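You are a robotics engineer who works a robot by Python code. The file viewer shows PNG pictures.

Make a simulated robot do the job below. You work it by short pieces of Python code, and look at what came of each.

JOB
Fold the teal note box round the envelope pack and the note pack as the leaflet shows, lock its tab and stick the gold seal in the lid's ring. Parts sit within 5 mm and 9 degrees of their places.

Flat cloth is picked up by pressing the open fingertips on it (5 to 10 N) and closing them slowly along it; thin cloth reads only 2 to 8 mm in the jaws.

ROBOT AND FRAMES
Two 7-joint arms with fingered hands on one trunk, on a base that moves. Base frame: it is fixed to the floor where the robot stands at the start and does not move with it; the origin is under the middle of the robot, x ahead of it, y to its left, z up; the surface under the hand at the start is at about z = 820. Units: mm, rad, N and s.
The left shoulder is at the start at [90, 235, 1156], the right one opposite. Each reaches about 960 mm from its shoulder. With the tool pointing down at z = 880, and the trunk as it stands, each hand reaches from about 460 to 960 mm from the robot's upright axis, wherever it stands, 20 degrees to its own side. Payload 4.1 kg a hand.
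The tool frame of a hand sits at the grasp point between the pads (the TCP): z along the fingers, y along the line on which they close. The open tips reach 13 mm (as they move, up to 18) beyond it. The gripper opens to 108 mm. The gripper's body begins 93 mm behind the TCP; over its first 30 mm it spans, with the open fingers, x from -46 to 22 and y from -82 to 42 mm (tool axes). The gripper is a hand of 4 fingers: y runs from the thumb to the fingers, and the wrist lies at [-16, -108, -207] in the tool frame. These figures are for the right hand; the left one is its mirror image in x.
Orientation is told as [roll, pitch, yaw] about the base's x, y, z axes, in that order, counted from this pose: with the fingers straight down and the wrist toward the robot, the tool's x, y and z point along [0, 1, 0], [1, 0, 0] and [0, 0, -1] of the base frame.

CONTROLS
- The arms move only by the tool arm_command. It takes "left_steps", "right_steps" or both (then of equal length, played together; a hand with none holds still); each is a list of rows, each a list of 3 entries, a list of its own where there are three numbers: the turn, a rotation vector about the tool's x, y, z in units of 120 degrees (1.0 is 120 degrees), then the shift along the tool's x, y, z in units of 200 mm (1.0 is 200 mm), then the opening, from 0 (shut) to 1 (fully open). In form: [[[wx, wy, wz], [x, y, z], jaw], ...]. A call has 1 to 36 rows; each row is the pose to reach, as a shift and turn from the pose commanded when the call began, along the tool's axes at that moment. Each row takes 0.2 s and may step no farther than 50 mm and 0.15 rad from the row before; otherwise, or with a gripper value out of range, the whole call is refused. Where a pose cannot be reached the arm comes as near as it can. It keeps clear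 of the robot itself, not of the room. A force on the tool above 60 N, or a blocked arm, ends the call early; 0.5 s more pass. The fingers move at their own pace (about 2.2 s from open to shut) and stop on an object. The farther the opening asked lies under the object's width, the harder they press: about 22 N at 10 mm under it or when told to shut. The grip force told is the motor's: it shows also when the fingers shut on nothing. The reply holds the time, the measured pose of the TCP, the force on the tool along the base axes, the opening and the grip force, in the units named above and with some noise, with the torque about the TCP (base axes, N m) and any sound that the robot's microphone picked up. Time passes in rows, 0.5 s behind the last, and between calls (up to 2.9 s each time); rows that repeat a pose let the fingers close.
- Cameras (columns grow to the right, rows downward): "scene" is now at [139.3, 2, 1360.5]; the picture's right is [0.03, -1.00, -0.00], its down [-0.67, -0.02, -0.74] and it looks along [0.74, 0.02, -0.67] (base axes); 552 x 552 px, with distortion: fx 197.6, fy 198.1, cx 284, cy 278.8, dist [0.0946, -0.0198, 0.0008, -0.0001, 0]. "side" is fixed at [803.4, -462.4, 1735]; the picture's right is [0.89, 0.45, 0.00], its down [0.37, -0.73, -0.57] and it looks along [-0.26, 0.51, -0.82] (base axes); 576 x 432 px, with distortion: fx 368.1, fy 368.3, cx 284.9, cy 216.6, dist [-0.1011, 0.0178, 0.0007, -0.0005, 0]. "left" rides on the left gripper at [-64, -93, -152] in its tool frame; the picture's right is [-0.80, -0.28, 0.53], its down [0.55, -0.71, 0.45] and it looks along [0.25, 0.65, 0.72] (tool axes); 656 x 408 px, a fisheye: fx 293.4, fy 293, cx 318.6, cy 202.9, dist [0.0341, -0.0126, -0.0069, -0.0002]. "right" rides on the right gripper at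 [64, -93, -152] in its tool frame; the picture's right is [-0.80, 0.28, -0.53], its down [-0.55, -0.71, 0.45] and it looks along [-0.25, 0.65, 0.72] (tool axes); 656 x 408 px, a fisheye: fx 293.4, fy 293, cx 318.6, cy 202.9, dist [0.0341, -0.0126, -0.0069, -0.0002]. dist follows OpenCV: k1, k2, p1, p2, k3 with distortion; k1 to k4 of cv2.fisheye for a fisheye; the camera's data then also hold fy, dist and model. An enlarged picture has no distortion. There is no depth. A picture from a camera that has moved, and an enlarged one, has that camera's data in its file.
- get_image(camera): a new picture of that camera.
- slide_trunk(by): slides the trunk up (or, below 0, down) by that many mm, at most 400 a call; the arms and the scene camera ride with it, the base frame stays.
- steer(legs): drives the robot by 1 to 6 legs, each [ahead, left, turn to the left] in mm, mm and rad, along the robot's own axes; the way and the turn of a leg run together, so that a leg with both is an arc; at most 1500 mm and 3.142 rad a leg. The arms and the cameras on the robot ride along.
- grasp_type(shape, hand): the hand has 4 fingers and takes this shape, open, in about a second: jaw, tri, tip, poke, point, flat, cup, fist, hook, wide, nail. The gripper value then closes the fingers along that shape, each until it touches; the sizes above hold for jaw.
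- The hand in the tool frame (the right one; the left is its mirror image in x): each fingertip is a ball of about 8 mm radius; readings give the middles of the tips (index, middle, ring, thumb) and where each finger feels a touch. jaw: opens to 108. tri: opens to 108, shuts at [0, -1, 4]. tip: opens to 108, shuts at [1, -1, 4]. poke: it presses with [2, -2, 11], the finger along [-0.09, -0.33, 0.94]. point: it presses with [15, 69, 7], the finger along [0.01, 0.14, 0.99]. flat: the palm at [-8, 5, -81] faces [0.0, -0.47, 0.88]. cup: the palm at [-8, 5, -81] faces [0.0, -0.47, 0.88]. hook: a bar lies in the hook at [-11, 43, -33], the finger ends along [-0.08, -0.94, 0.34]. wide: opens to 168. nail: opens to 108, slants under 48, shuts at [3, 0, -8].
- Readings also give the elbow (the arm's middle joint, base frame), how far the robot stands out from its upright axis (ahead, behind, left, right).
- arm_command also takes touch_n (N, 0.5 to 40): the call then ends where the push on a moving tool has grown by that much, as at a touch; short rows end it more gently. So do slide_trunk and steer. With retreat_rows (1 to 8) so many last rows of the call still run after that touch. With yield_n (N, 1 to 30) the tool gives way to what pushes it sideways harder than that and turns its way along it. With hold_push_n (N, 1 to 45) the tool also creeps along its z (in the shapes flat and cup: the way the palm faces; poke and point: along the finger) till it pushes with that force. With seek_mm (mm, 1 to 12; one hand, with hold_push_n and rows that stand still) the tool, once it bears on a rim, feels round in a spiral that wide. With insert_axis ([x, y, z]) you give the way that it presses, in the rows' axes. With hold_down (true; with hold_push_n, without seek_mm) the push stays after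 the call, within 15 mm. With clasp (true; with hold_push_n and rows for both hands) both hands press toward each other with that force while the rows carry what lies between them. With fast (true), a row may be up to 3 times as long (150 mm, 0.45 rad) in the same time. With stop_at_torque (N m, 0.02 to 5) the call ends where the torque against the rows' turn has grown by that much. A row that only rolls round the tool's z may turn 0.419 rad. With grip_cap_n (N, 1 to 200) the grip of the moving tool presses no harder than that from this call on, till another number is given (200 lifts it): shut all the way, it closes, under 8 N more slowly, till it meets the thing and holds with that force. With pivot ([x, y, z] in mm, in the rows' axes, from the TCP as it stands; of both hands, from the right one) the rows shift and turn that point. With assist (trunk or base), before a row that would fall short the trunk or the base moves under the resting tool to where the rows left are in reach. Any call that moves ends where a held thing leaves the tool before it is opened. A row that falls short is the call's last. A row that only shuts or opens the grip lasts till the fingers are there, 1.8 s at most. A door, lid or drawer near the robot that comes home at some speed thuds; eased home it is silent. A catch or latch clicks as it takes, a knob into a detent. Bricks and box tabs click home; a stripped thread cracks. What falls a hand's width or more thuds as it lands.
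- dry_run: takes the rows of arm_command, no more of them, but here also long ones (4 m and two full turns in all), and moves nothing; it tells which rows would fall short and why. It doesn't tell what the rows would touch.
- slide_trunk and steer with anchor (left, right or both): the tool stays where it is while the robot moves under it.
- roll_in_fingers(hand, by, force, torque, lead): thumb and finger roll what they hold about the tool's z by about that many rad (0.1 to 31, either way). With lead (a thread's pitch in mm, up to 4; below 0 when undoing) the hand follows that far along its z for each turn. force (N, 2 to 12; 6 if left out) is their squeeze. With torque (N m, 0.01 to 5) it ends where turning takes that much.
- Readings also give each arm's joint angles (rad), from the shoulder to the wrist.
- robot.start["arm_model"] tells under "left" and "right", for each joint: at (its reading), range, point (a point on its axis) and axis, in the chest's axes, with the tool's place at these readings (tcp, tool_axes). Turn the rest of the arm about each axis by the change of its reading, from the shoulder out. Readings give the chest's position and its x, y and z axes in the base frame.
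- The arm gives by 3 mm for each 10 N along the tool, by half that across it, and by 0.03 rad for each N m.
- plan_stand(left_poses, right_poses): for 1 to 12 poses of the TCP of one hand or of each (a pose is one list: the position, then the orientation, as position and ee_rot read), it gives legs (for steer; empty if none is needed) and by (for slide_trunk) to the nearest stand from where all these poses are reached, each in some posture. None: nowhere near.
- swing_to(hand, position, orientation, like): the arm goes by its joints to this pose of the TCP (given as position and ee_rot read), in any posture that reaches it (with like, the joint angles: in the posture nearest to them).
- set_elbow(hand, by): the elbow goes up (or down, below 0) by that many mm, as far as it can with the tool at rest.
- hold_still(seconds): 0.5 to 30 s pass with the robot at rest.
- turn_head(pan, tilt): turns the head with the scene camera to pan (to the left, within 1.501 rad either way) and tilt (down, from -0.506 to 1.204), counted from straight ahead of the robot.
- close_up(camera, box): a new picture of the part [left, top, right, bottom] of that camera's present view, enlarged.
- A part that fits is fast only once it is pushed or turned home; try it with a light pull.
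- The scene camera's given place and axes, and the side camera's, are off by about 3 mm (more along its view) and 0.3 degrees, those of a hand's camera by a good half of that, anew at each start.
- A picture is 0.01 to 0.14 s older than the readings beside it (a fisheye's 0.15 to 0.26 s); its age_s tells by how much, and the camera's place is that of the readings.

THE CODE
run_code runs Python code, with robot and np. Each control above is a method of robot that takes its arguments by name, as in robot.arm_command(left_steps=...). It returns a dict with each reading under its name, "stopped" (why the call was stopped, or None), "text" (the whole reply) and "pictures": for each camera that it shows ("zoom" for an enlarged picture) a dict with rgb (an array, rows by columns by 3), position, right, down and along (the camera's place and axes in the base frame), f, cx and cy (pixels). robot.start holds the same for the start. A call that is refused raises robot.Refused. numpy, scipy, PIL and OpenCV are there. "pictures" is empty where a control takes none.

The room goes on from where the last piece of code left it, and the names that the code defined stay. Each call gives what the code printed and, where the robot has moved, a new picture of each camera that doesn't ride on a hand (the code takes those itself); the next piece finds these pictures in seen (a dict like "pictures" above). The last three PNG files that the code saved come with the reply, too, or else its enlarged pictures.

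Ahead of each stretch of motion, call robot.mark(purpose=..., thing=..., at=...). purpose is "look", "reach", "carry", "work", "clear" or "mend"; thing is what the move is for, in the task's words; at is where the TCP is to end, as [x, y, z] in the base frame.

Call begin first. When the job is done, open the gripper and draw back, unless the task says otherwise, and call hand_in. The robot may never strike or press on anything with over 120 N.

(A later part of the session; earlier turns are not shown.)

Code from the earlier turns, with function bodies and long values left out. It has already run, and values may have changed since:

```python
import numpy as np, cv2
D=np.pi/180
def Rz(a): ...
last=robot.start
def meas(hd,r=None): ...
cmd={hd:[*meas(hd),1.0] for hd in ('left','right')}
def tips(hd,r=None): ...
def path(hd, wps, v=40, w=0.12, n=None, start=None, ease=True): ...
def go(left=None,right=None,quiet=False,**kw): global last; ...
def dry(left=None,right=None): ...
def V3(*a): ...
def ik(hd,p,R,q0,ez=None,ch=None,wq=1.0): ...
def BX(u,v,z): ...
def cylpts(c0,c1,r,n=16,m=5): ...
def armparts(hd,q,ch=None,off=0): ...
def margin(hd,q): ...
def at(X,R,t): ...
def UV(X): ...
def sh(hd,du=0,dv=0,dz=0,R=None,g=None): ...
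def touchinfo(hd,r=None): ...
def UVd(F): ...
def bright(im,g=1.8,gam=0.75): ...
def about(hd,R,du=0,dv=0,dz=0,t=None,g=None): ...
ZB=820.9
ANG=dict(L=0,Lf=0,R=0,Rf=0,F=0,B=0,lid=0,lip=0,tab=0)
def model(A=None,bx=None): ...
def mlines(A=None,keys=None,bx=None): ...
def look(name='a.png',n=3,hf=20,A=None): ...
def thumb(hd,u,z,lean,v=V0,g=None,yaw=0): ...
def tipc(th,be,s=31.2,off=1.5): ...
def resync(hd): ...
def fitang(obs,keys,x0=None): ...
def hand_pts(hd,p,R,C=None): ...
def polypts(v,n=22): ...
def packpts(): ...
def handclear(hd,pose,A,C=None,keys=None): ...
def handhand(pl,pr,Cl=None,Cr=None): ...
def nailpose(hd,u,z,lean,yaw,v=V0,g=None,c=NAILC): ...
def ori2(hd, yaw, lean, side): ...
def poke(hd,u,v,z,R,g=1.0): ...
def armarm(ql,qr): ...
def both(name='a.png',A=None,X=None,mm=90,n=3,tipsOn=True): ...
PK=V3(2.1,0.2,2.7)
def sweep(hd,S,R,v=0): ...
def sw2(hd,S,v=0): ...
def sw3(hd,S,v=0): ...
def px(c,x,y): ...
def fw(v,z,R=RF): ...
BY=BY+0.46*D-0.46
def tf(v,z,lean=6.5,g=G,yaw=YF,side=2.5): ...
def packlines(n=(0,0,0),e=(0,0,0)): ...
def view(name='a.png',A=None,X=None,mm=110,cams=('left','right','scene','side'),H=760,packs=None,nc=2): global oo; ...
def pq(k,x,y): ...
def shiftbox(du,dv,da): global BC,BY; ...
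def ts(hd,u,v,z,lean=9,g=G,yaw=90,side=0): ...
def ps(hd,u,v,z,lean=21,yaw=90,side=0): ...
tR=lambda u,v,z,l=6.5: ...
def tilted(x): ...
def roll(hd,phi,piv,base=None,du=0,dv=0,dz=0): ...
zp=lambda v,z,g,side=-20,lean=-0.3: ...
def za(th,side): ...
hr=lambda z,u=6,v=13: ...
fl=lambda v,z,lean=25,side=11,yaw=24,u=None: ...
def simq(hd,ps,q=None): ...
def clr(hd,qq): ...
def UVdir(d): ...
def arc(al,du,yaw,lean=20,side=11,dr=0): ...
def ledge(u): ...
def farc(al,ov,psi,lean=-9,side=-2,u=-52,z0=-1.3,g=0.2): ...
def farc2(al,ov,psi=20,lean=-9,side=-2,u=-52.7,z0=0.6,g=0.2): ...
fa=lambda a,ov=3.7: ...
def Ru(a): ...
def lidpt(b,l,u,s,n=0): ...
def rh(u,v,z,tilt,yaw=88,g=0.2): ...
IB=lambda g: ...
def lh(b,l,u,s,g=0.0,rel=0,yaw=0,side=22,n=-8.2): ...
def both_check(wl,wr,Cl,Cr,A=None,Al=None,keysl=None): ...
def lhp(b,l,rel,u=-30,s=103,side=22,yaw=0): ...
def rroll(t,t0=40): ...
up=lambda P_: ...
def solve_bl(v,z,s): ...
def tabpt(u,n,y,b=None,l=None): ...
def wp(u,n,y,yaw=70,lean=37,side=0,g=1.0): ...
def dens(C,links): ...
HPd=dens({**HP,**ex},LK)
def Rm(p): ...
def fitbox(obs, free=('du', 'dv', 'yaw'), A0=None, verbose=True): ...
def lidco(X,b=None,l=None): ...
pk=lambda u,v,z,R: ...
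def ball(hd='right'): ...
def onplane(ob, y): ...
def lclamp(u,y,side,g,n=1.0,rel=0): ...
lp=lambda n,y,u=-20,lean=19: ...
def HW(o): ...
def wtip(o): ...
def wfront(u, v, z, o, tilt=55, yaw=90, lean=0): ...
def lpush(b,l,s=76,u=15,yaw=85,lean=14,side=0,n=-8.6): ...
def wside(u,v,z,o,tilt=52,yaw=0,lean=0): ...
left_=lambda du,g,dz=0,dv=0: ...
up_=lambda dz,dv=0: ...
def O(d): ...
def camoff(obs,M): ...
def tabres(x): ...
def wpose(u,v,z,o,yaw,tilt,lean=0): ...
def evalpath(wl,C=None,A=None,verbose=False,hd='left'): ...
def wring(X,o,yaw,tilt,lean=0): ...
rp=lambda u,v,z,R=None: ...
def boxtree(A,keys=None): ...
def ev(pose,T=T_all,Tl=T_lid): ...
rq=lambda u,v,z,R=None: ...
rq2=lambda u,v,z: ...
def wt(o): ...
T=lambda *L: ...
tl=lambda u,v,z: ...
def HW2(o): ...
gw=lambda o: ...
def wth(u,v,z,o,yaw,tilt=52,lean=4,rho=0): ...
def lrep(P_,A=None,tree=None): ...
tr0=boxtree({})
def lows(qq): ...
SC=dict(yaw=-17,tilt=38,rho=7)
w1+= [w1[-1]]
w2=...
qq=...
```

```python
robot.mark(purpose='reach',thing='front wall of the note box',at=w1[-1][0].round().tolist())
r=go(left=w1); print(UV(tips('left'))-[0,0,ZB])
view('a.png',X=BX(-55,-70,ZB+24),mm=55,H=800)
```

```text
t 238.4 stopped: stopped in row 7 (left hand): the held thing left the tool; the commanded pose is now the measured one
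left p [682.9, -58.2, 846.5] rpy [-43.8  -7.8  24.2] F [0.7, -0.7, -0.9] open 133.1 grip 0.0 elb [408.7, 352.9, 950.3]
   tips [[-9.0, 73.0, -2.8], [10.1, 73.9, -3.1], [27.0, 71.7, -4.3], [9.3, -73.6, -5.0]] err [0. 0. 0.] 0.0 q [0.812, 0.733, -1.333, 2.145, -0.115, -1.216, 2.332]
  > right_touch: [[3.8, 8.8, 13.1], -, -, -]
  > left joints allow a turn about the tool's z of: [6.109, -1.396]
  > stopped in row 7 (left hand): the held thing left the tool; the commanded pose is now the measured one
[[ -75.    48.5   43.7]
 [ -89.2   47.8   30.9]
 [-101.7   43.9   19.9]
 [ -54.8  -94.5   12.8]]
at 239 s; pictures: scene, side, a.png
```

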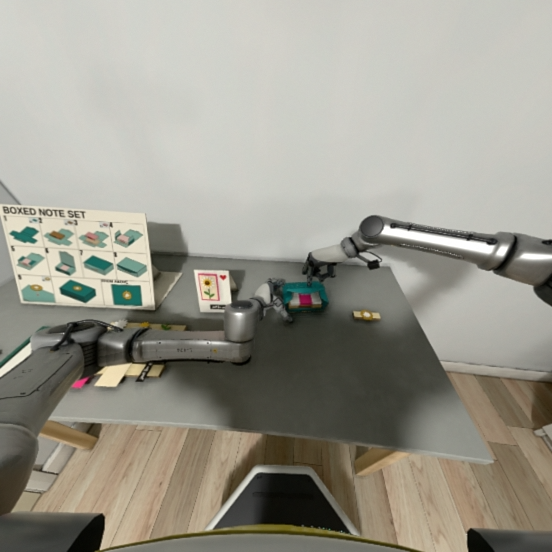

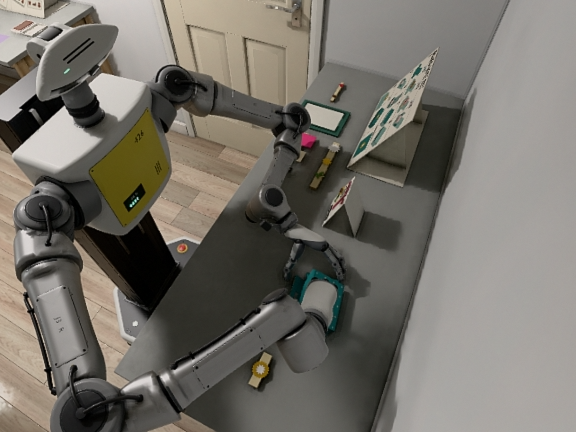

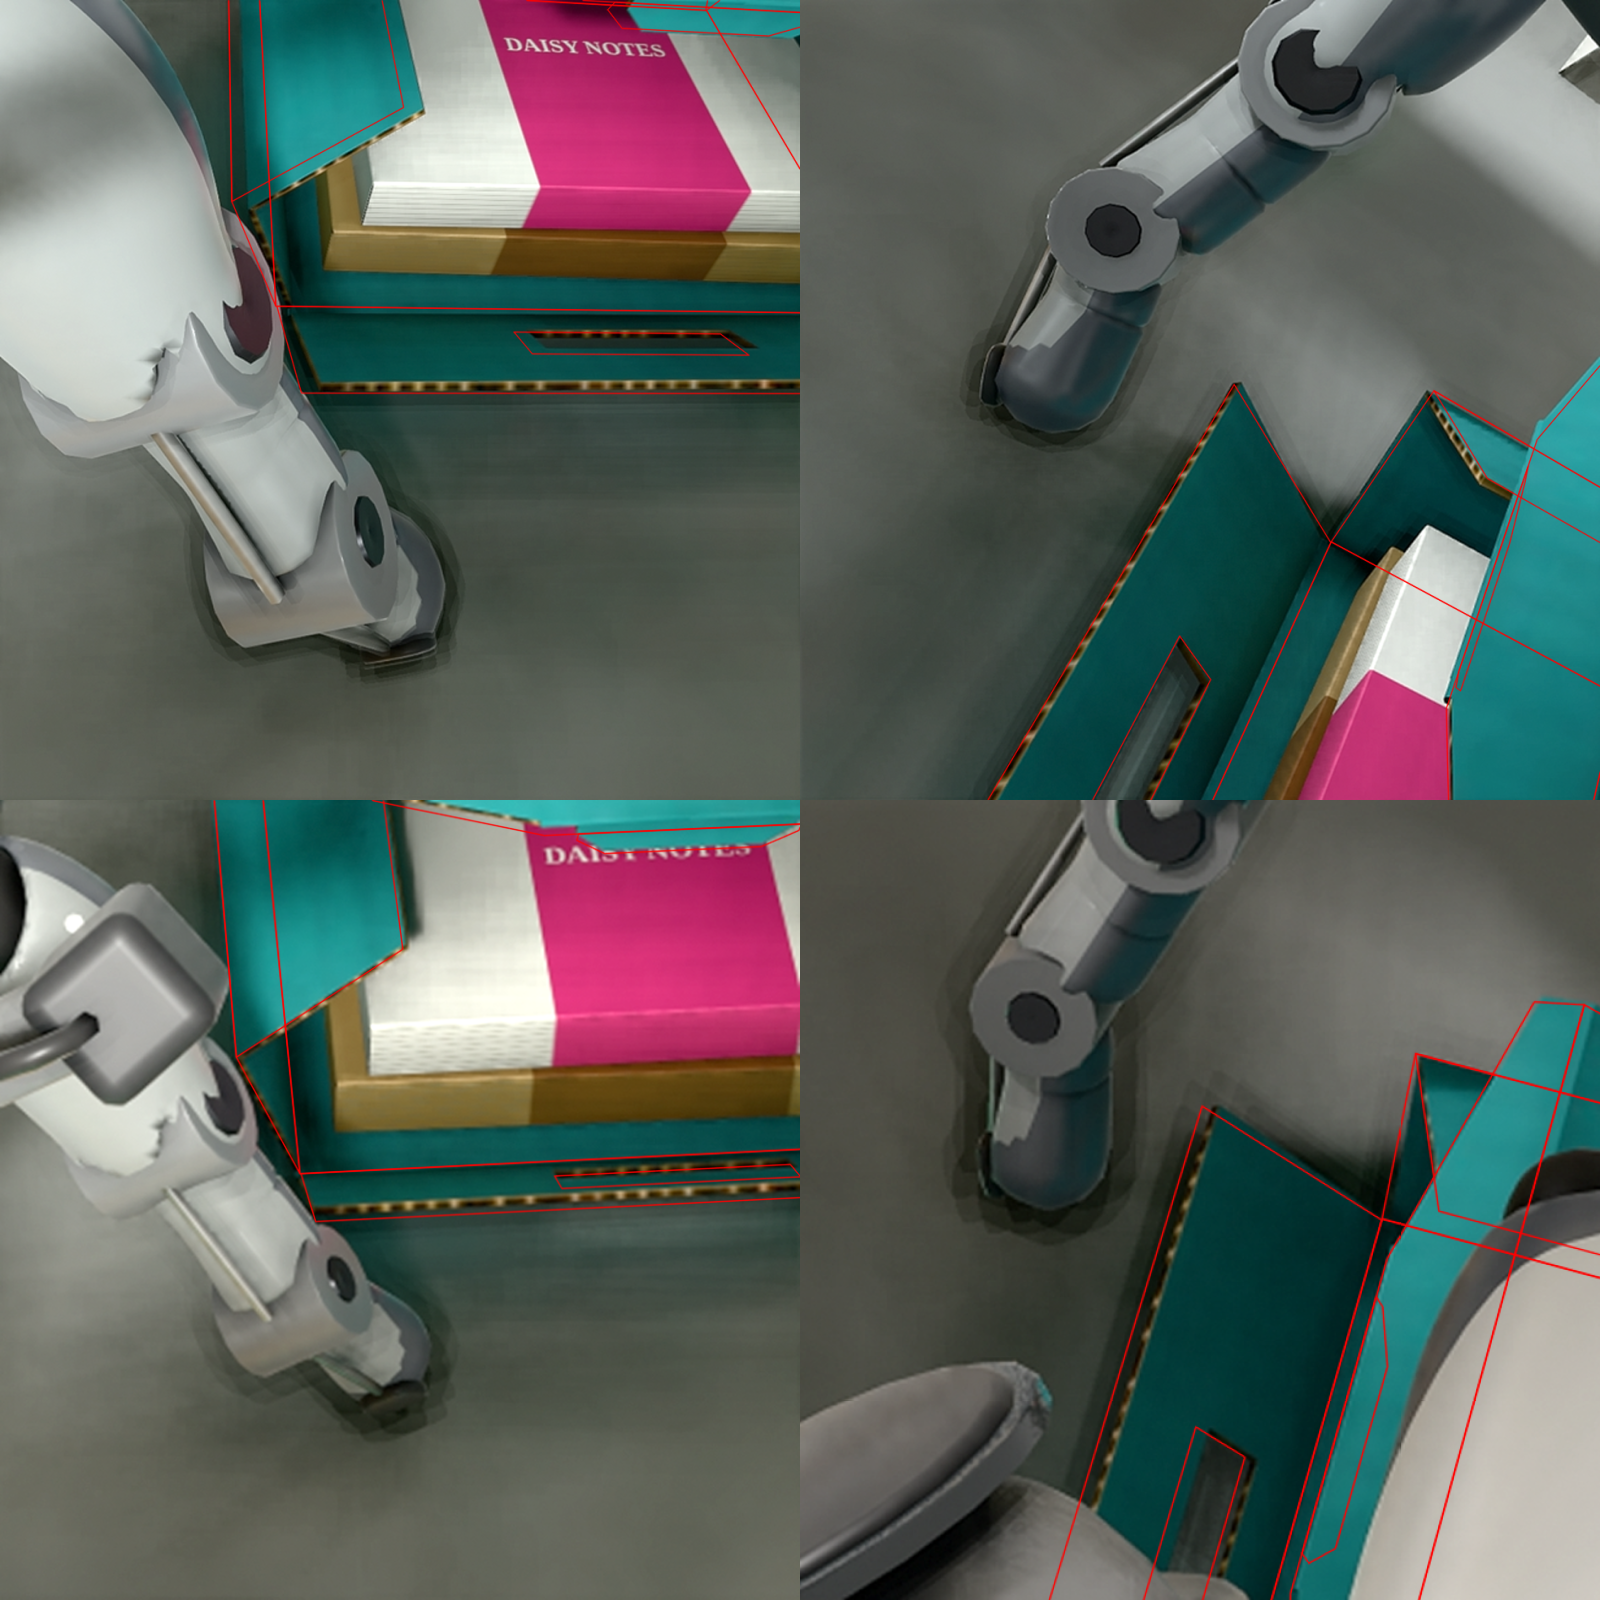

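```python
pl,Rl=meas('left')
ip=T(('a',370,532),('b',1113,230),('c',341,1277),('d',1034,1018)); mc=T(('a',250,303),('b',1315,72),('c',224,1097),('d',1160,820))
print(ip,mc,tl(*ip),tl(*mc))
ax=UVd(Rl@V3(-0.93,0.3,0.2)); print('IP centre',(ip-8.5*np.array(ax)).round(1),'tip',T(('a',402,585),('b',1060,372),('c',385,1355),('d',1050,1150)))
print(lrep((pl,Rl,gw(133)),tree=tr0))
```

```text
[-59.2 -96.1  37.8] [-76.9 -84.1  67.7] [ -4.5 -70.7 -26.1] [-13.2 -50.9 -55.9]
IP centre [-65.4 -99.7  33.2] tip [-51.3 -93.   14.5]
o133 th[-53 -95  13] link 61° idx[-77  50  45] ring[-105   46   22] | tP1.00 7.6 iD1.00 7.1 hh 92
at 239 s; pictures: none, as the robot has not moved
```

```python
def HW2(o):
    tp=wt(o)*[-1,1,1]; C={}
    def seg(nm,a,b,r0,r1,n=4):
        for t in np.linspace(0,1,n+1): C[nm+'%.2f'%t]=((a+(b-a)*t).tolist(),r0+(r1-r0)*t)
    for nm,tip,xm,ym in (('i',tp[0],9,30),('m',tp[1],-13,32),('r',tp[2],-34,26)):
        a=np.array([xm,ym,-87.]); sg=np.interp(o,[92,155],[-8,10])*D; dip=tip-17*np.array([0,np.sin(sg),np.cos(sg)]); d=dip-a; L=np.linalg.norm(d)
        l1,l2=51,27; x=min(l1,(L*L+l1*l1-l2*l2)/(2*L)); h=np.sqrt(max(0,l1*l1-x*x)); nr=np.array([0,d[2],-d[1]]); nr/=np.linalg.norm(nr); pip=a+d/L*x+nr*h
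        seg(nm+'P',a,pip,12,10,5); seg(nm+'M',pip,dip,10,9,3); seg(nm+'D',dip,tip,8.5,8,2)
    sg=np.interp(o,[92,121,133,155],[-8,0,2,55])*D; ip=tp[3]-np.array([-5.5,-23.5*np.sin(sg),23.5*np.cos(sg)]); mcp=np.array([3,np.interp(o,[92,133,155],[-52,-54,-46]),-57])
    seg('tD',ip,tp[3],9,8,4); seg('tP',mcp,ip,12,9.5,4); seg('tB',np.array([0,-50,-100.]),mcp,22,14,3)
    C['palm']=([-14,-15,-120],38); C['cam']=([64,-93,-152],24); return C
cmd['left'][2]=gw(128)
eo=V3(-1,2.8,1.3)   # commanded minus reached, in (u,v,z)
wq=lambda u,v,z,*a,**k: wth(u+eo[0],v+eo[1],z+eo[2],*a,**k)
w2=path('left',[wq(-54,-84,14,121,-11,44,rho=5),wq(-54,-76,16.5,121,-10,45,rho=5),wq(-54,-68,18.5,121,-8,47,rho=4),wq(-54,-62,18.5,121,-1,51,rho=2),wq(-54,-61,18.5,121,6,55,rho=0)],v=5,w=0.07)
qq=np.array(last['left_joint angles'])
for P_ in w2:
    qq,e,J=ik('left',P_[0],P_[1],qq); Pm=(P_[0]-Rz(BY)@V3(eo[1],-eo[0],eo[2]),P_[1],P_[2]); print(lrep(Pm,tree=tr0),clr('left',qq),J[3].round())
```

```text
o127 th[-52 -94  11] link104° idx[-74  45  42] ring[-102   42   19] | tD0.75 15.2 iD1.00 2.6 hh 90 (79, 43, 276) [408. 355. 949.]
o125 th[-54 -90  12] link105° idx[-75  47  43] ring[-102   43   20] | tD0.75 11.2 iD1.00 3.7 hh 91 (77, 43, 273) [407. 357. 950.]
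o121 th[-54 -84  14] link106° idx[-74  49  44] ring[-101   46   20] | tD0.75 5.0 iD1.00 4.7 hh 91 (74, 43, 270) [406. 359. 951.]
o121 th[-54 -79  16] link106° idx[-73  54  45] ring[-100   51   21] | tD0.75 0.5 iD1.00 5.8 hh 90 (73, 43, 265) [406. 361. 953.]
o121 th[-54 -75  17] link105° idx[-72  59  46] ring[-98  56  22] | tD0.75 -3.9 iD1.00 7.0 hh 90 (71, 43, 259) [406. 363. 955.]
o121 th[-54 -70  18] link104° idx[-69  64  46] ring[-96  62  22] | tD1.00 -6.3 iD1.00 8.1 hh 90 (69, 43, 252) [405. 365. 957.]
o121 th[-55 -66  19] link103° idx[-65  69  45] ring[-91  67  20] | tD1.00 -6.3 iD1.00 8.3 hh 90 (66, 41, 244) [403. 369. 960.]
o121 th[-54 -63  19] link100° idx[-58  73  43] ring[-83  72  17] | tD1.00 -4.6 mD1.00 6.6 hh 89 (61, 37, 234) [402. 373. 964.]
o121 th[-54 -62  18] link 97° idx[-50  74  41] ring[-75  75  14] | tD1.00 -3.7 mD0.50 6.9 hh 87 (53, 34, 225) [401. 376. 967.]
o121 th[-54 -61  19] link 93° idx[-43  75  39] ring[-67  76  11] | tD1.00 -3.4 mD0.50 7.1 hh 86 (45, 30, 217) [401. 378. 969.]
o121 th[-54 -61  18] link 91° idx[-39  75  38] ring[-62  77  10] | tD1.00 -3.4 mM0.67 5.5 hh 85 (39, 27, 212) [401. 379. 971.]
o121 th[-54 -61  18] link 90° idx[-37  75  37] ring[-60  77   9] | tD1.00 -3.4 mM0.67 4.7 hh 85 (37, 26, 211) [401. 380. 972.]
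at 239 s; pictures: none, as the robot has not moved
```

```python
robot.mark(purpose='work',thing='front wall of the note box',at=w2[-1][0].round().tolist())
r=go(left=w2,grip_cap_n=5); print(UV(tips('left'))-[0,0,ZB],UV(ball())-[0,0,ZB])
view('a.png',A={'F':70},X=BX(-10,0,845),mm=110,H=900)
```

```text
t 241.6 stopped: None
left p [718.3, -69.2, 848.9] rpy [-55.1  -2.2   7.4] F [-0.6, -0.5, -0.6] open 115.6 grip 0.0 elb [400.2, 379.5, 973.2]
   tips [[-8.8, 64.1, 1.6], [9.6, 65.7, 2.3], [27.1, 66.0, -2.2], [8.0, -64.0, 0.4]] err [ 1.7 -1.  -0.6] 0.13 q [0.826, 0.82, -1.274, 1.939, 0.024, -0.555, 2.299]
  > left_touch: [-, -, -, [5.7, -54.7, -16.7]]
  > right_touch: [[6.0, -0.8, 11.6], -, -, -]
  > left joints allow a turn about the tool's z of: [6.283, -1.745]
[[-35.7  74.6  36.8]
 [-45.5  77.3  21.4]
 [-59.2  78.7   9.6]
 [-52.6 -52.2  18.7]] [[21.   0.  76.8]]
at 242 s; pictures: scene, side, a.png
```

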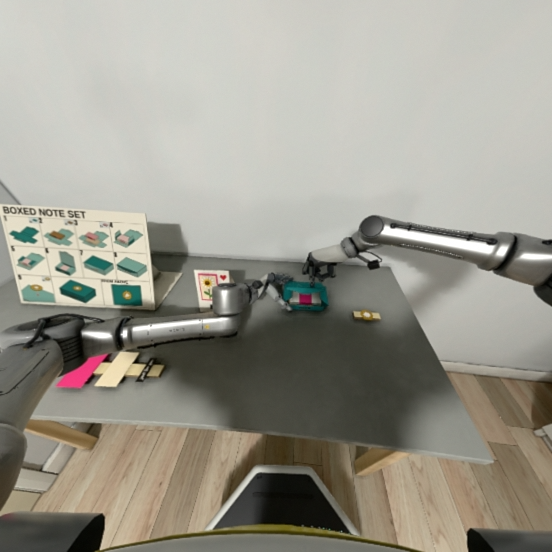

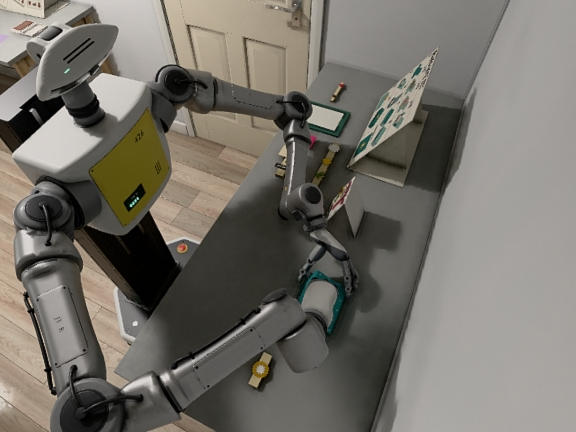

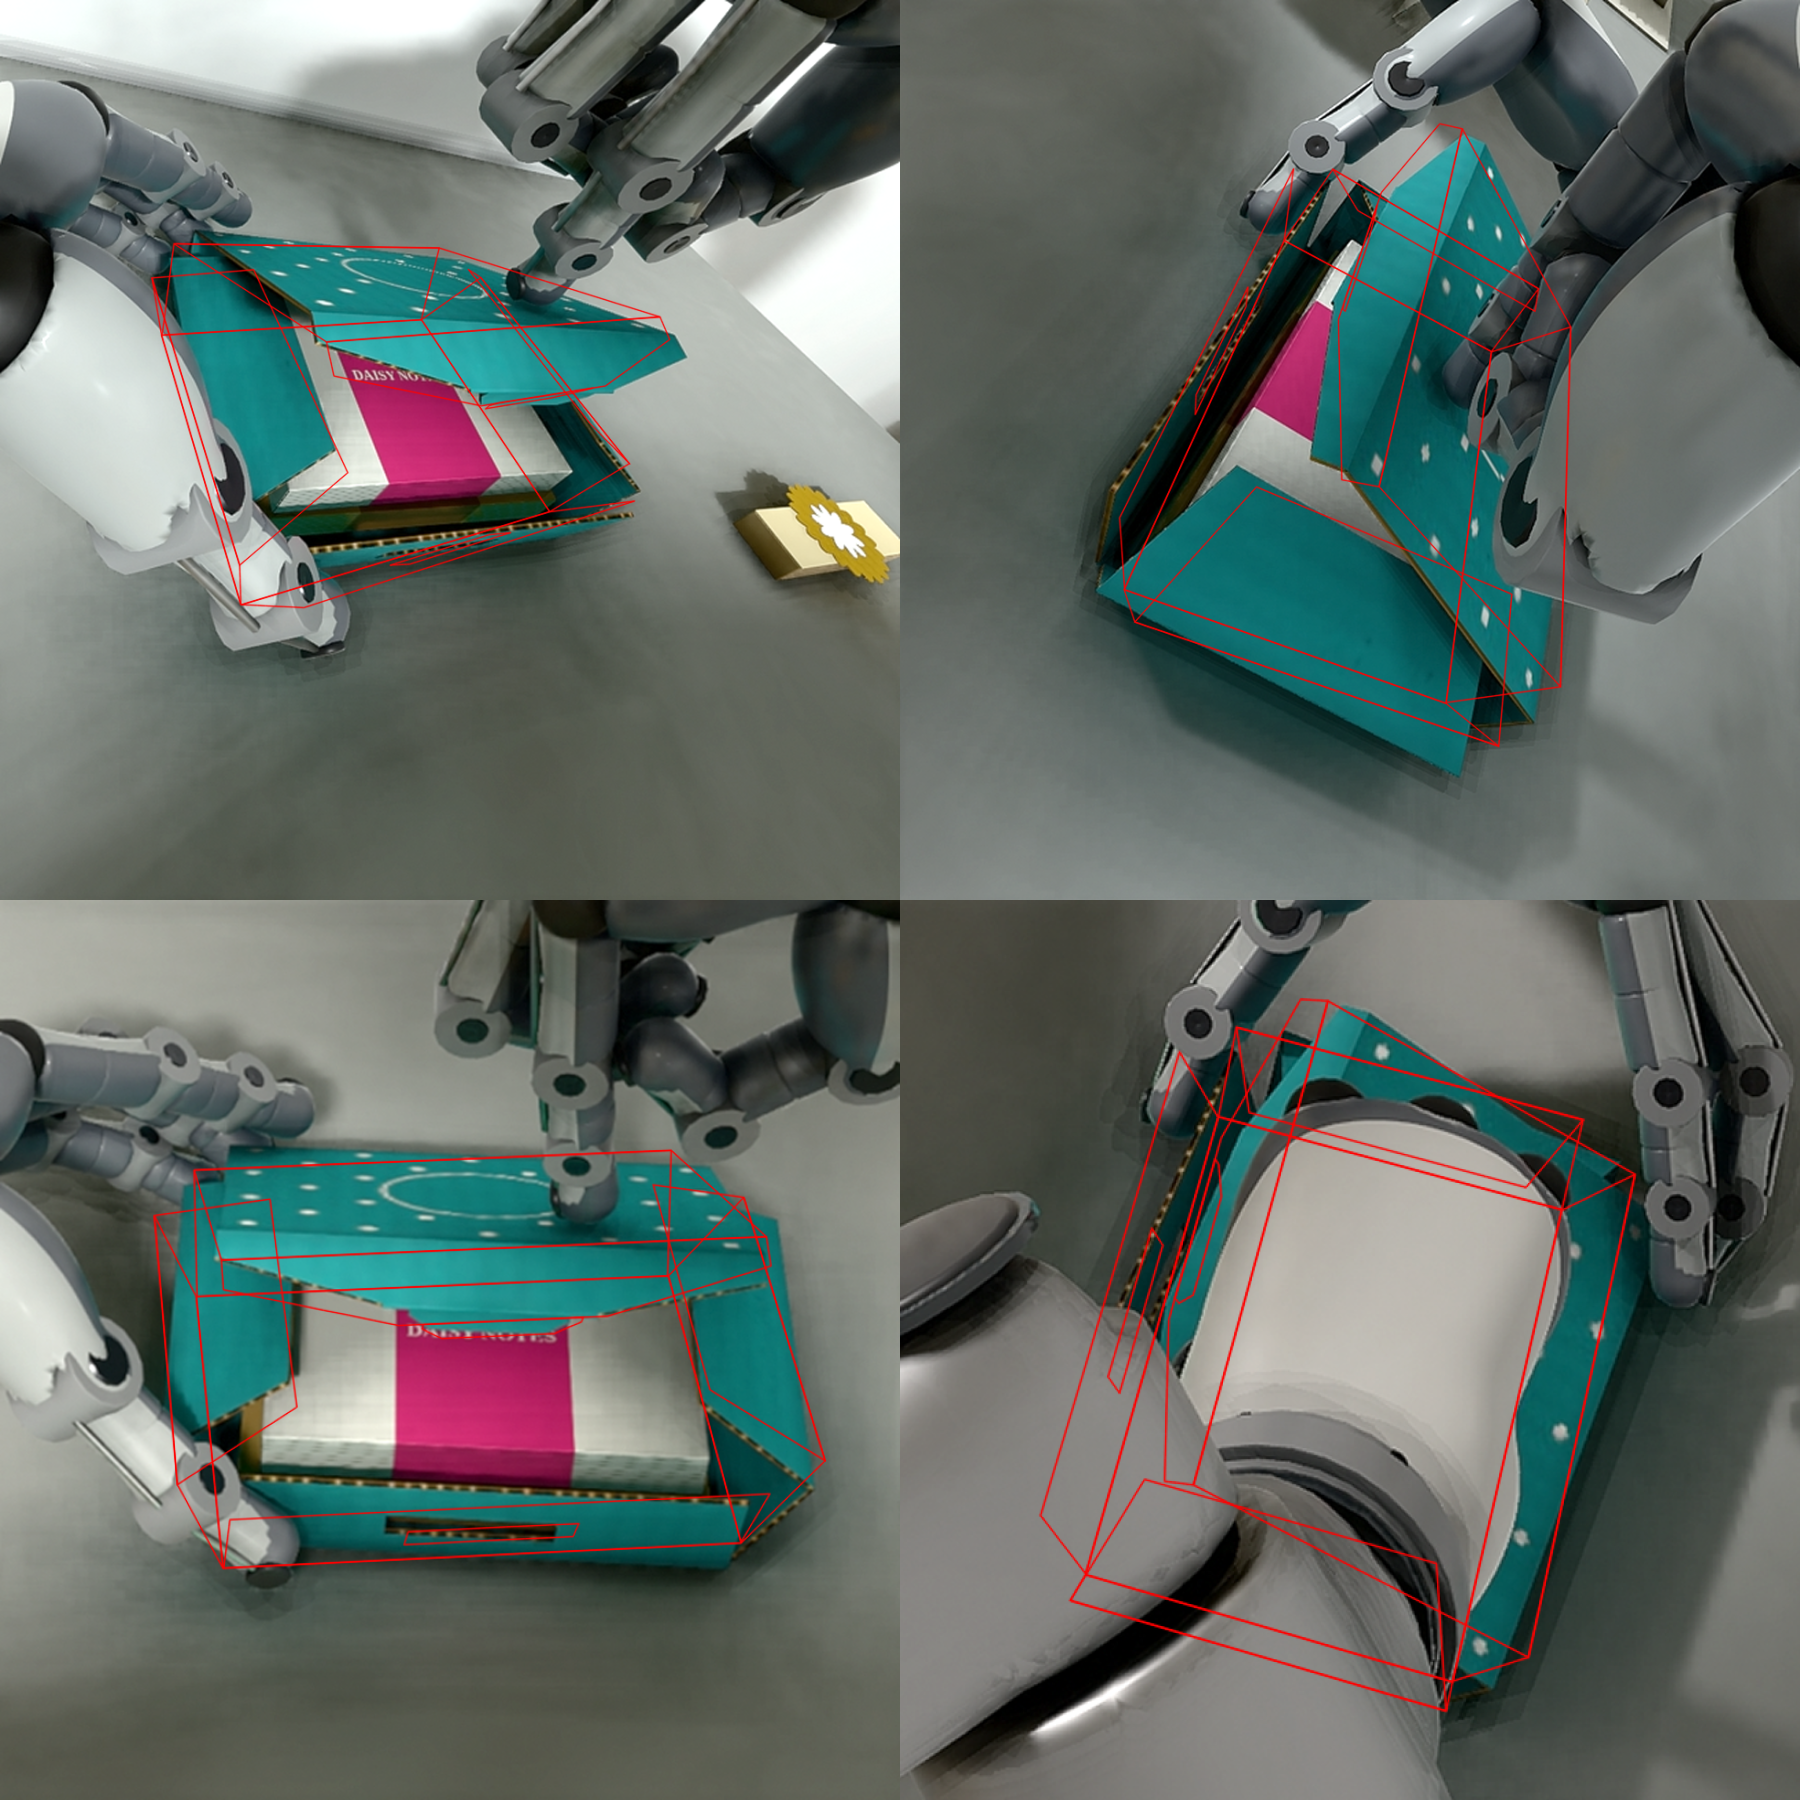

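```python
obs=O({'a':[('F',2,634,515),('R',1,639,492),('Lf',1,334,452),('lid',2,672,334),('lip',5,672,334),('lip',4,686,357),('lid',1,313,313),('lip',1,316,343),('lid',0,199,231)],
 'b':[('F',2,1108,488),('R',1,1098,592),('R',2,1459,777),('Rf',1,1237,466),('lid',2,1345,468),('lip',4,1311,458),('lid',1,1484,140),('lid',3,1534,722),('L',1,1359,181)],
 'c':[('F',2,747,1503),('R',1,812,1490),('Rf',1,698,1406),('base',1,733,1566),('Lf',1,291,1382),('lid',1,219,1229),('lip',1,215,1258),('lid',0,232,1146),('lid',3,711,1166)],
 'd':[('F',1,1233,1057),('L',1,1282,1031),('lid',1,1372,1011),('R',2,1447,1712)]})
P,bx_=fitbox(obs,('du','dv','yaw','F','B','lid','lip','R','Rf','L','Lf'),{'F':70})
```

```text
{'du': 2.4, 'dv': 1.0, 'yaw': -7.3, 'F': 74.9, 'B': 64.8, 'lid': 84.6, 'lip': 48.9, 'R': 61.0, 'Rf': 91.1, 'L': 71.7, 'Lf': 83.3} [ 0.6  1.3  1.2  0.8  0.8  0.1  1.1  0.7  1.8  1.2  1.4  1.3  0.3  0.6  0.4  1.4  0.4  0.6  1.2  0.8  0.7  0.6  0.7  0.7  0.6  0.1  0.7  2.2  0.9  2.  11.6]
at 242 s; pictures: none, as the robot has not moved
```

```python
shiftbox(P['du'],P['dv'],P['yaw']); ANG.update({k:round(float(P[k]),1) for k in ('F','B','lid','lip','R','Rf','L','Lf')}); B0,L0=ANG['B'],ANG['lid']
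print(ANG); print(UV(ball())-[0,0,ZB], '\n',UV(tips('left'))-[0,0,ZB])
pr_now=(*meas('right'),1.0); tr0=boxtree({})
gw=lambda o:min(1,o/168)
def lrep(P_,A=None,tree=None):
    o=P_[2]*168; H=hand_pts('left',P_[0],P_[1],HW2(o)); tr=tree or boxtree(A or {})
    d={k:tr.query(c)[0]-r_-0.7 for k,(c,r_) in H.items()}; th=min((k for k in d if k[0]=='t'),key=d.get); fi=min((k for k in d if k[0]!='t'),key=d.get)
    tp=(UV(P_[0]+wt(o)@P_[1].T)-[0,0,ZB]).round().astype(int); ip=(UV(H['tD0.00'][0])[0]-[0,0,ZB]).round().astype(int)
    return 'o%3.0f th%s ip%s idx%s mid%s ring%s | %s %.1f %s %.1f hh %.0f'%(o,tp[3],ip,tp[0],tp[1],tp[2],th,d[th],fi,d[fi],handhand(P_,pr_now,HW2(o),HPd))
print(lrep((*meas('left'),gw(115.6)),tree=tr0))
print('IP cap',T(('a',306,583),('b',1317,147),('c',211,1478),('d',1197,1021)))
for yaw,lean,rho in ((-1.3,4,0),(2,4,0),(2,4,2),(0,0,4)):
    for o,v in ((104,-56),(94,-54)):
        P_=wth(-54,v,18,o,yaw,55,lean,rho); print(yaw,lean,rho,lrep(P_,{'B':90,'lid':83,'F':88}),clr('left',ik('left',P_[0],P_[1],np.array(last['left_joint angles']))[0]))
```

```text
[ 716.79 -117.88  820.86] 2.94
{'L': 71.7, 'Lf': 83.3, 'R': 61.0, 'Rf': 91.1, 'F': 74.9, 'B': 64.8, 'lid': 84.6, 'lip': 48.9, 'tab': 87.5}
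[[18.6  1.4 76.8]] 
 [[-47.2  68.1  36.8]
 [-57.3  69.5  21.4]
 [-71.   69.2   9.6]
 [-47.8 -59.8  18.7]]
o116 th[-48 -62  19] ip[-64 -64  37] idx[-48  70  37] mid[-59  70  22] ring[-71  69   9] | tD0.25 0.7 mD0.50 2.1 hh 86
IP cap [-60.6 -63.   42. ]
-1.3 4 0 o104 th[-54 -56  18] ip[-70 -60  36] idx[-53  64  35] mid[-64  64  19] ring[-76  63   7] | tP1.00 1.1 mM0.67 9.8 hh 89 (30, 25, 210)
-1.3 4 0 o 94 th[-54 -54  18] ip[-70 -59  36] idx[-53  56  34] mid[-64  56  18] ring[-76  55   6] | tD1.00 -0.0 mD1.00 2.1 hh 84 (31, 25, 213)
2 4 0 o104 th[-54 -56  18] ip[-70 -59  36] idx[-46  64  35] mid[-57  64  19] ring[-70  64   7] | tP1.00 0.8 mM0.67 7.7 hh 84 (25, 25, 203)
2 4 0 o 94 th[-54 -54  18] ip[-70 -58  36] idx[-46  56  34] mid[-57  56  18] ring[-70  56   6] | tD1.00 -0.0 mM0.67 1.7 hh 80 (25, 26, 206)
2 4 2 o104 th[-54 -56  18] ip[-70 -60  36] idx[-46  63  39] mid[-57  64  23] ring[-70  65  11] | tP1.00 1.1 mM0.67 8.2 hh 82 (26, 23, 206)
2 4 2 o 94 th[-54 -54  18] ip[-70 -59  36] idx[-46  55  37] mid[-57  56  22] ring[-70  57   9] | tD1.00 -0.0 iD1.00 1.9 hh 78 (27, 23, 209)
0 0 4 o104 th[-54 -56  18] ip[-70 -59  36] idx[-44  63  38] mid[-55  64  23] ring[-67  65  10] | tP1.00 0.9 mM0.67 7.8 hh 80 (24, 24, 203)
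0 0 4 o 94 th[-54 -54  18] ip[-70 -58  36] idx[-44  55  37] mid[-55  56  21] ring[-67  57   9] | tD1.00 -0.0 iD1.00 1.5 hh 76 (24, 24, 206)
at 242 s; pictures: none, as the robot has not moved
```

```python
eo=V3(-1,0,0.7)
tgt=wq(-52,-57,17,99,2,55,4,2)
wl=path('left',[tgt],n=7,ease=False); wl+=[wl[-1]]*1
Rr=cmd['right'][1]; c0=UV(cmd['right'][0]+Rr@PK)[0]-[0,0,ZB]; print(c0)
wr=path('right',[rp(c0[0],c0[1]-9,c0[2]-4.5,Rr)],n=8)
robot.mark(purpose='work',thing='front wall and back wall of the note box',at=tgt[0].round().tolist())
r=go(left=wl,right=wr,grip_cap_n=5); print(UV(tips('left'))-[0,0,ZB],UV(ball())-[0,0,ZB])
view('a.png',A={'F':82,'B':84,'lid':68},X=BX(-10,0,845),mm=105,H=900)
```

```text
[20.1  2.9 76.8]
t 243.8 stopped: None
left p [715.7, -65.7, 849.5] rpy [-54.9  -4.2   4. ] F [-0.1, -0.7, 2.3] open 99.0 grip 4.3 elb [397.5, 386.1, 975.2]
   tips [[-9.5, 57.4, 4.9], [9.4, 60.1, 3.4], [26.5, 54.9, 0.1], [5.4, -53.3, 3.2]] err [ 1.8 -0.9 -0.5] 0.27 q [0.822, 0.838, -1.276, 1.922, 0.014, -0.471, 2.26]
right p [712.1, -137.7, 896.0] rpy [ -0.2 -14.2  95.1] F [0.0, -0.2, 0.9] open 0.1 grip 0.1 elb [522.3, -551.7, 1134.6]
   tips [[3.4, -5.6, 1.1], [-9.7, -4.5, -51.5], [-26.9, -8.2, -60.0], [5.8, -3.7, -44.4]] err [-1.8  1.2  0.2] 0.36 q [1.251, 1.005, -1.215, 1.81, 2.098, -0.773, -0.791]
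  > left_touch: [[-5.8, 54.6, 7.0], [7.8, 53.7, 3.4], -, [6.5, -46.7, 5.2]]
  > right_touch: [[7.0, -4.2, 9.6], -, -, -]
  > left joints allow a turn about the tool's z of: [6.283, -2.793]
  > right joints allow a turn about the tool's z of: [0.349, -2.618]
[[-43.8  58.6  37.8]
 [-55.9  62.2  23.4]
 [-68.3  57.7  11. ]
 [-51.7 -51.1  18.4]] [[18.8 -7.8 72.5]]
at 244 s; pictures: scene, side, a.png
```

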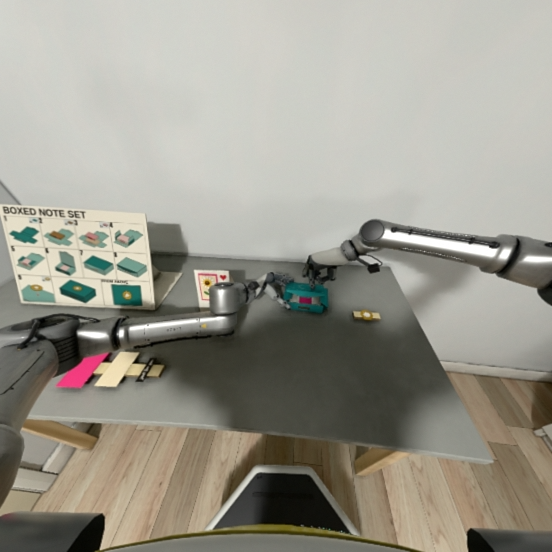

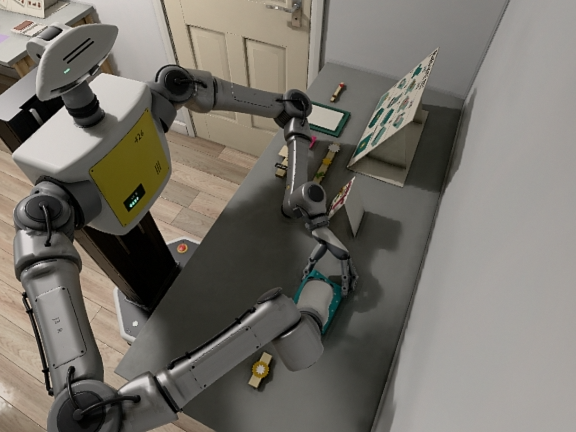

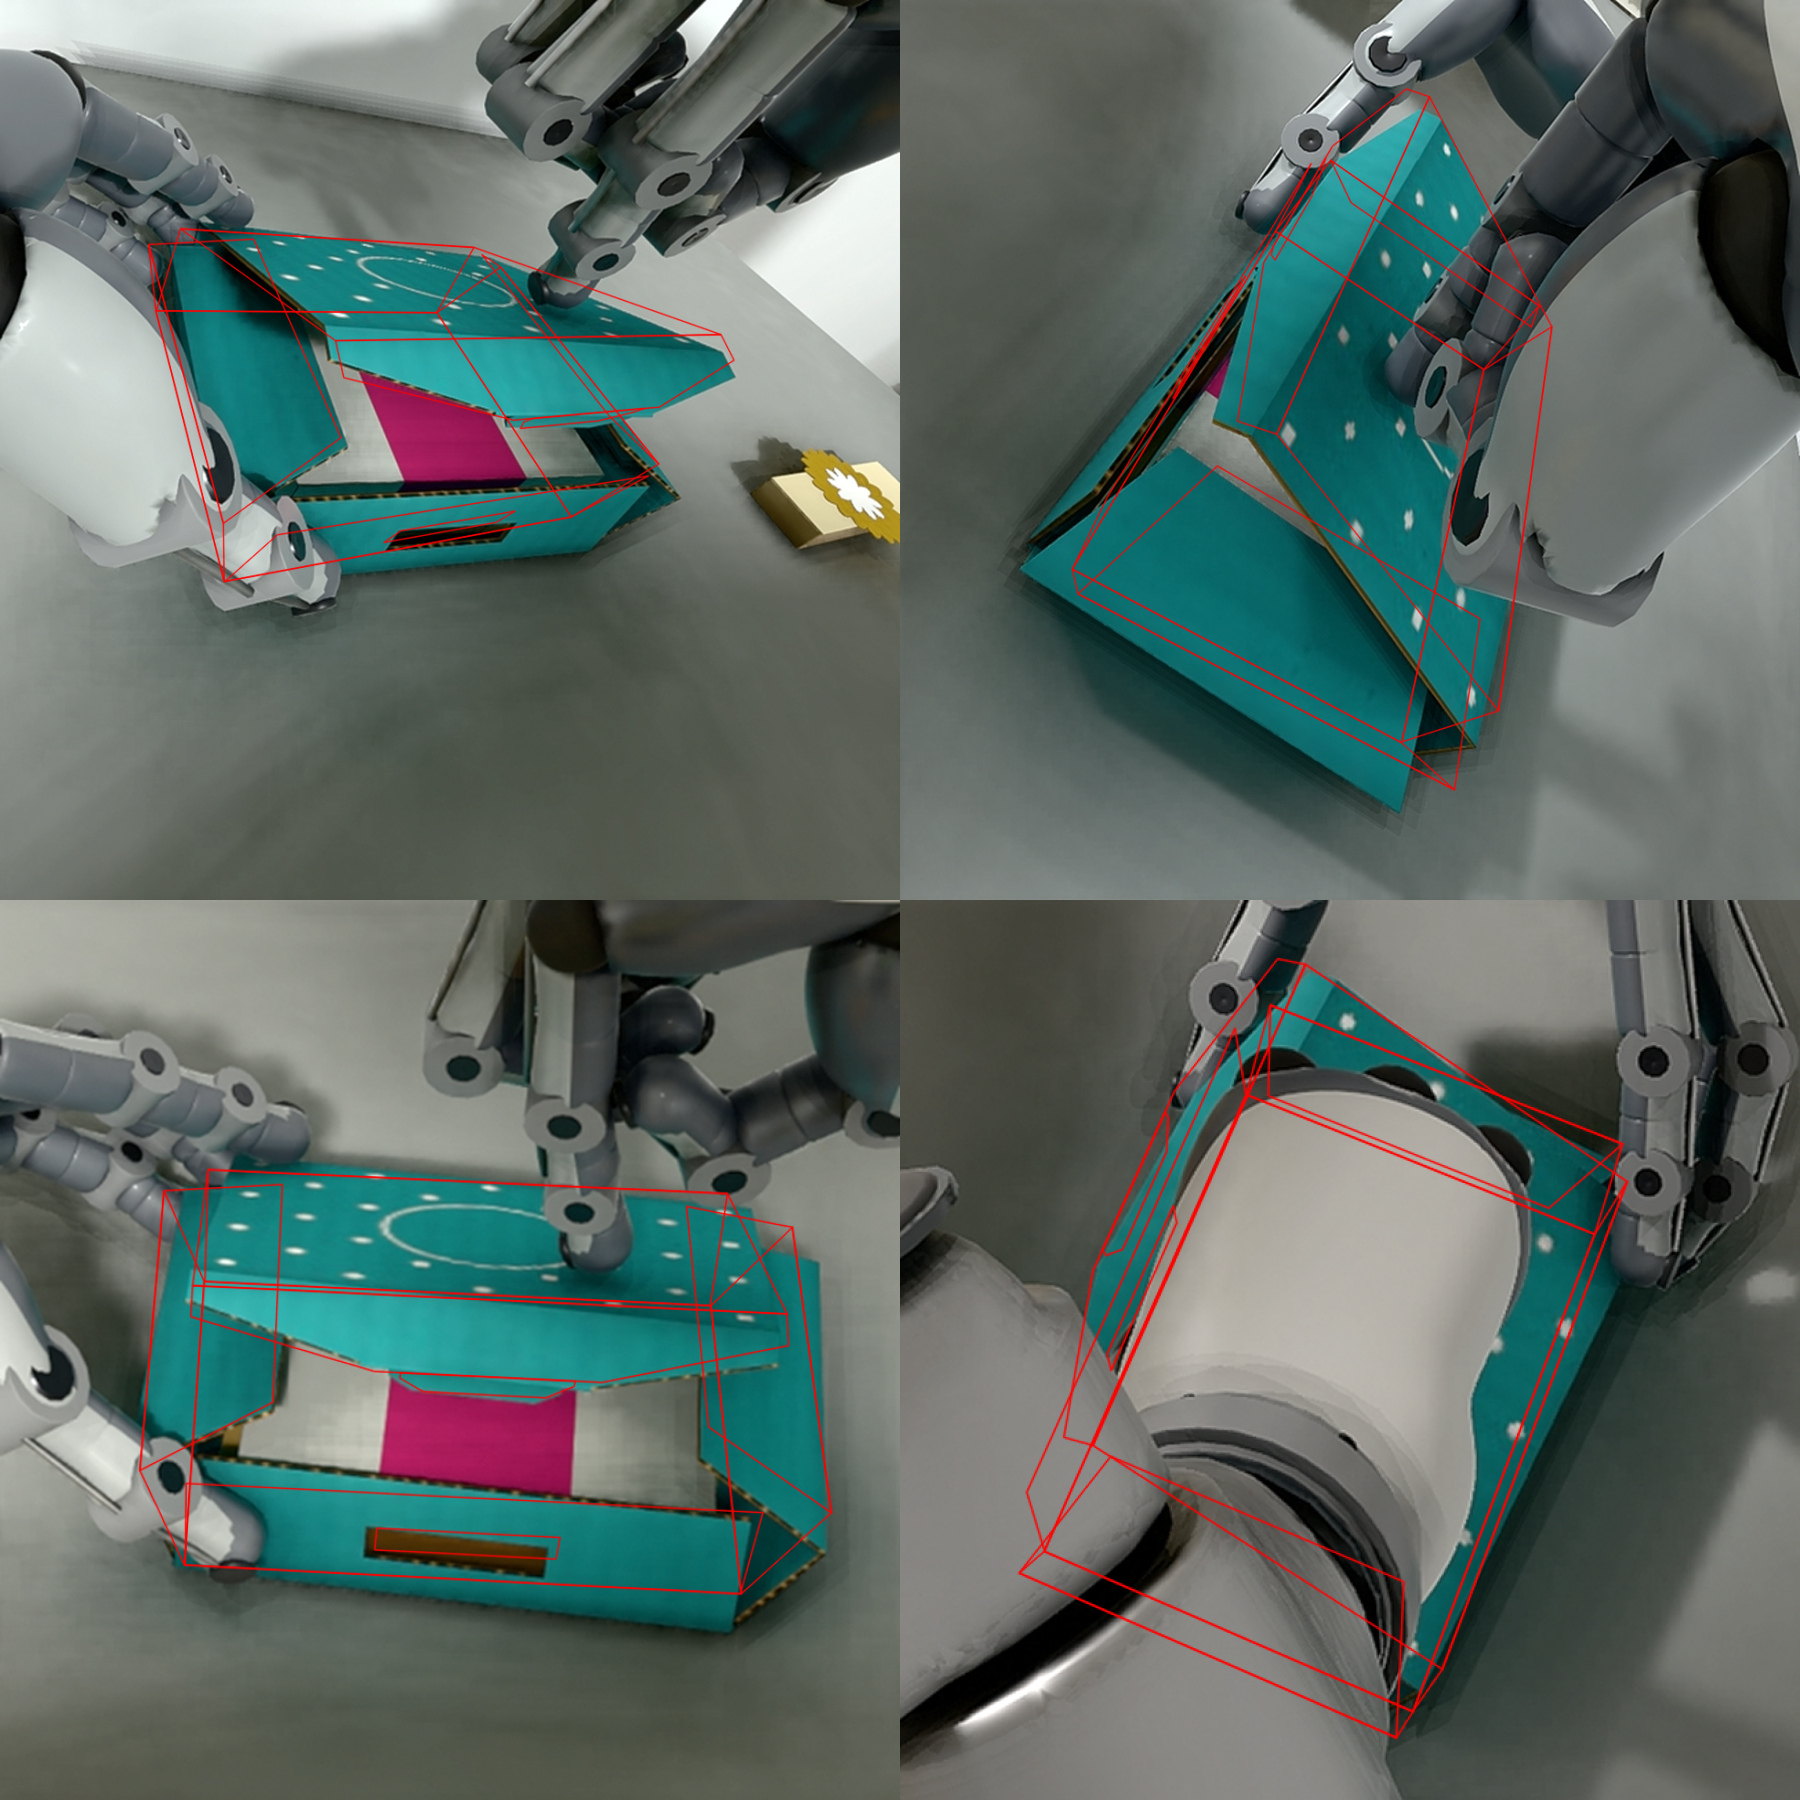

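```python
obs=O({'a':[('F',2,646,487),('base',1,591,550),('R',1,680,498),('Lf',1,346,447),('lid',2,722,352),('lip',4,735,376),('lid',1,326,325),('lip',1,328,357),('lid',0,208,230)],
 'b':[('F',2,1097,497),('R',1,1021,567),('R',2,1399,812),('Rf',1,1181,447),('lid',2,1252,433),('lip',4,1214,423),('lid',1,1440,115),('lid',3,1475,747)],
 'c':[('F',2,750,1522),('F',1,201,1456),('R',1,826,1552),('R',2,819,1263),('Rf',1,699,1461),('base',1,733,1631),('Lf',1,271,1406),('lid',1,192,1271),('lip',1,187,1301),('lid',0,238,1156),('lid',3,751,1210),('lid',2,779,1332),('lip',4,777,1364)],
 'd':[('lid',1,1340,981),('lid',0,1640,1220)][:1]})
P,bx_=fitbox(obs,('du','dv','yaw','F','B','lid','lip','R','Rf','L','Lf'),{'F':95})
shiftbox(P['du'],P['dv'],P['yaw']); ANG.update({k:round(float(P[k]),1) for k in ('F','B','lid','lip','R','Rf','L','Lf')}); B0,L0=ANG['B'],ANG['lid']
print(UV(ball())-[0,0,ZB], '\n',UV(tips('left'))-[0,0,ZB])
view('a.png',X=BX(-10,0,845),mm=100,H=900,packs=((1.2,0,0),(0,0,0)))
```

```text
{'du': 2.4, 'dv': -5.3, 'yaw': -4.6, 'F': 95.8, 'B': 71.6, 'lid': 81.0, 'lip': 50.2, 'R': 60.4, 'Rf': 95.4, 'L': 72.4, 'Lf': 82.6} [2.  0.9 0.8 0.9 0.7 0.1 1.4 0.9 5.6 1.9 1.4 2.1 1.1 0.5 1.2 0.6 1.6 1.8 3.7 1.  0.7 1.4 1.1 0.4 0.7 0.9 0.1 1.  1.5 1.5 2.2]
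[ 711.62 -120.55  820.86] -1.64
[[16.5 -1.2 72.5]] 
 [[-51.1  60.   37.8]
 [-63.5  62.6  23.4]
 [-75.6  57.1  11. ]
 [-50.2 -50.   18.4]]
at 244 s; pictures: a.png
```

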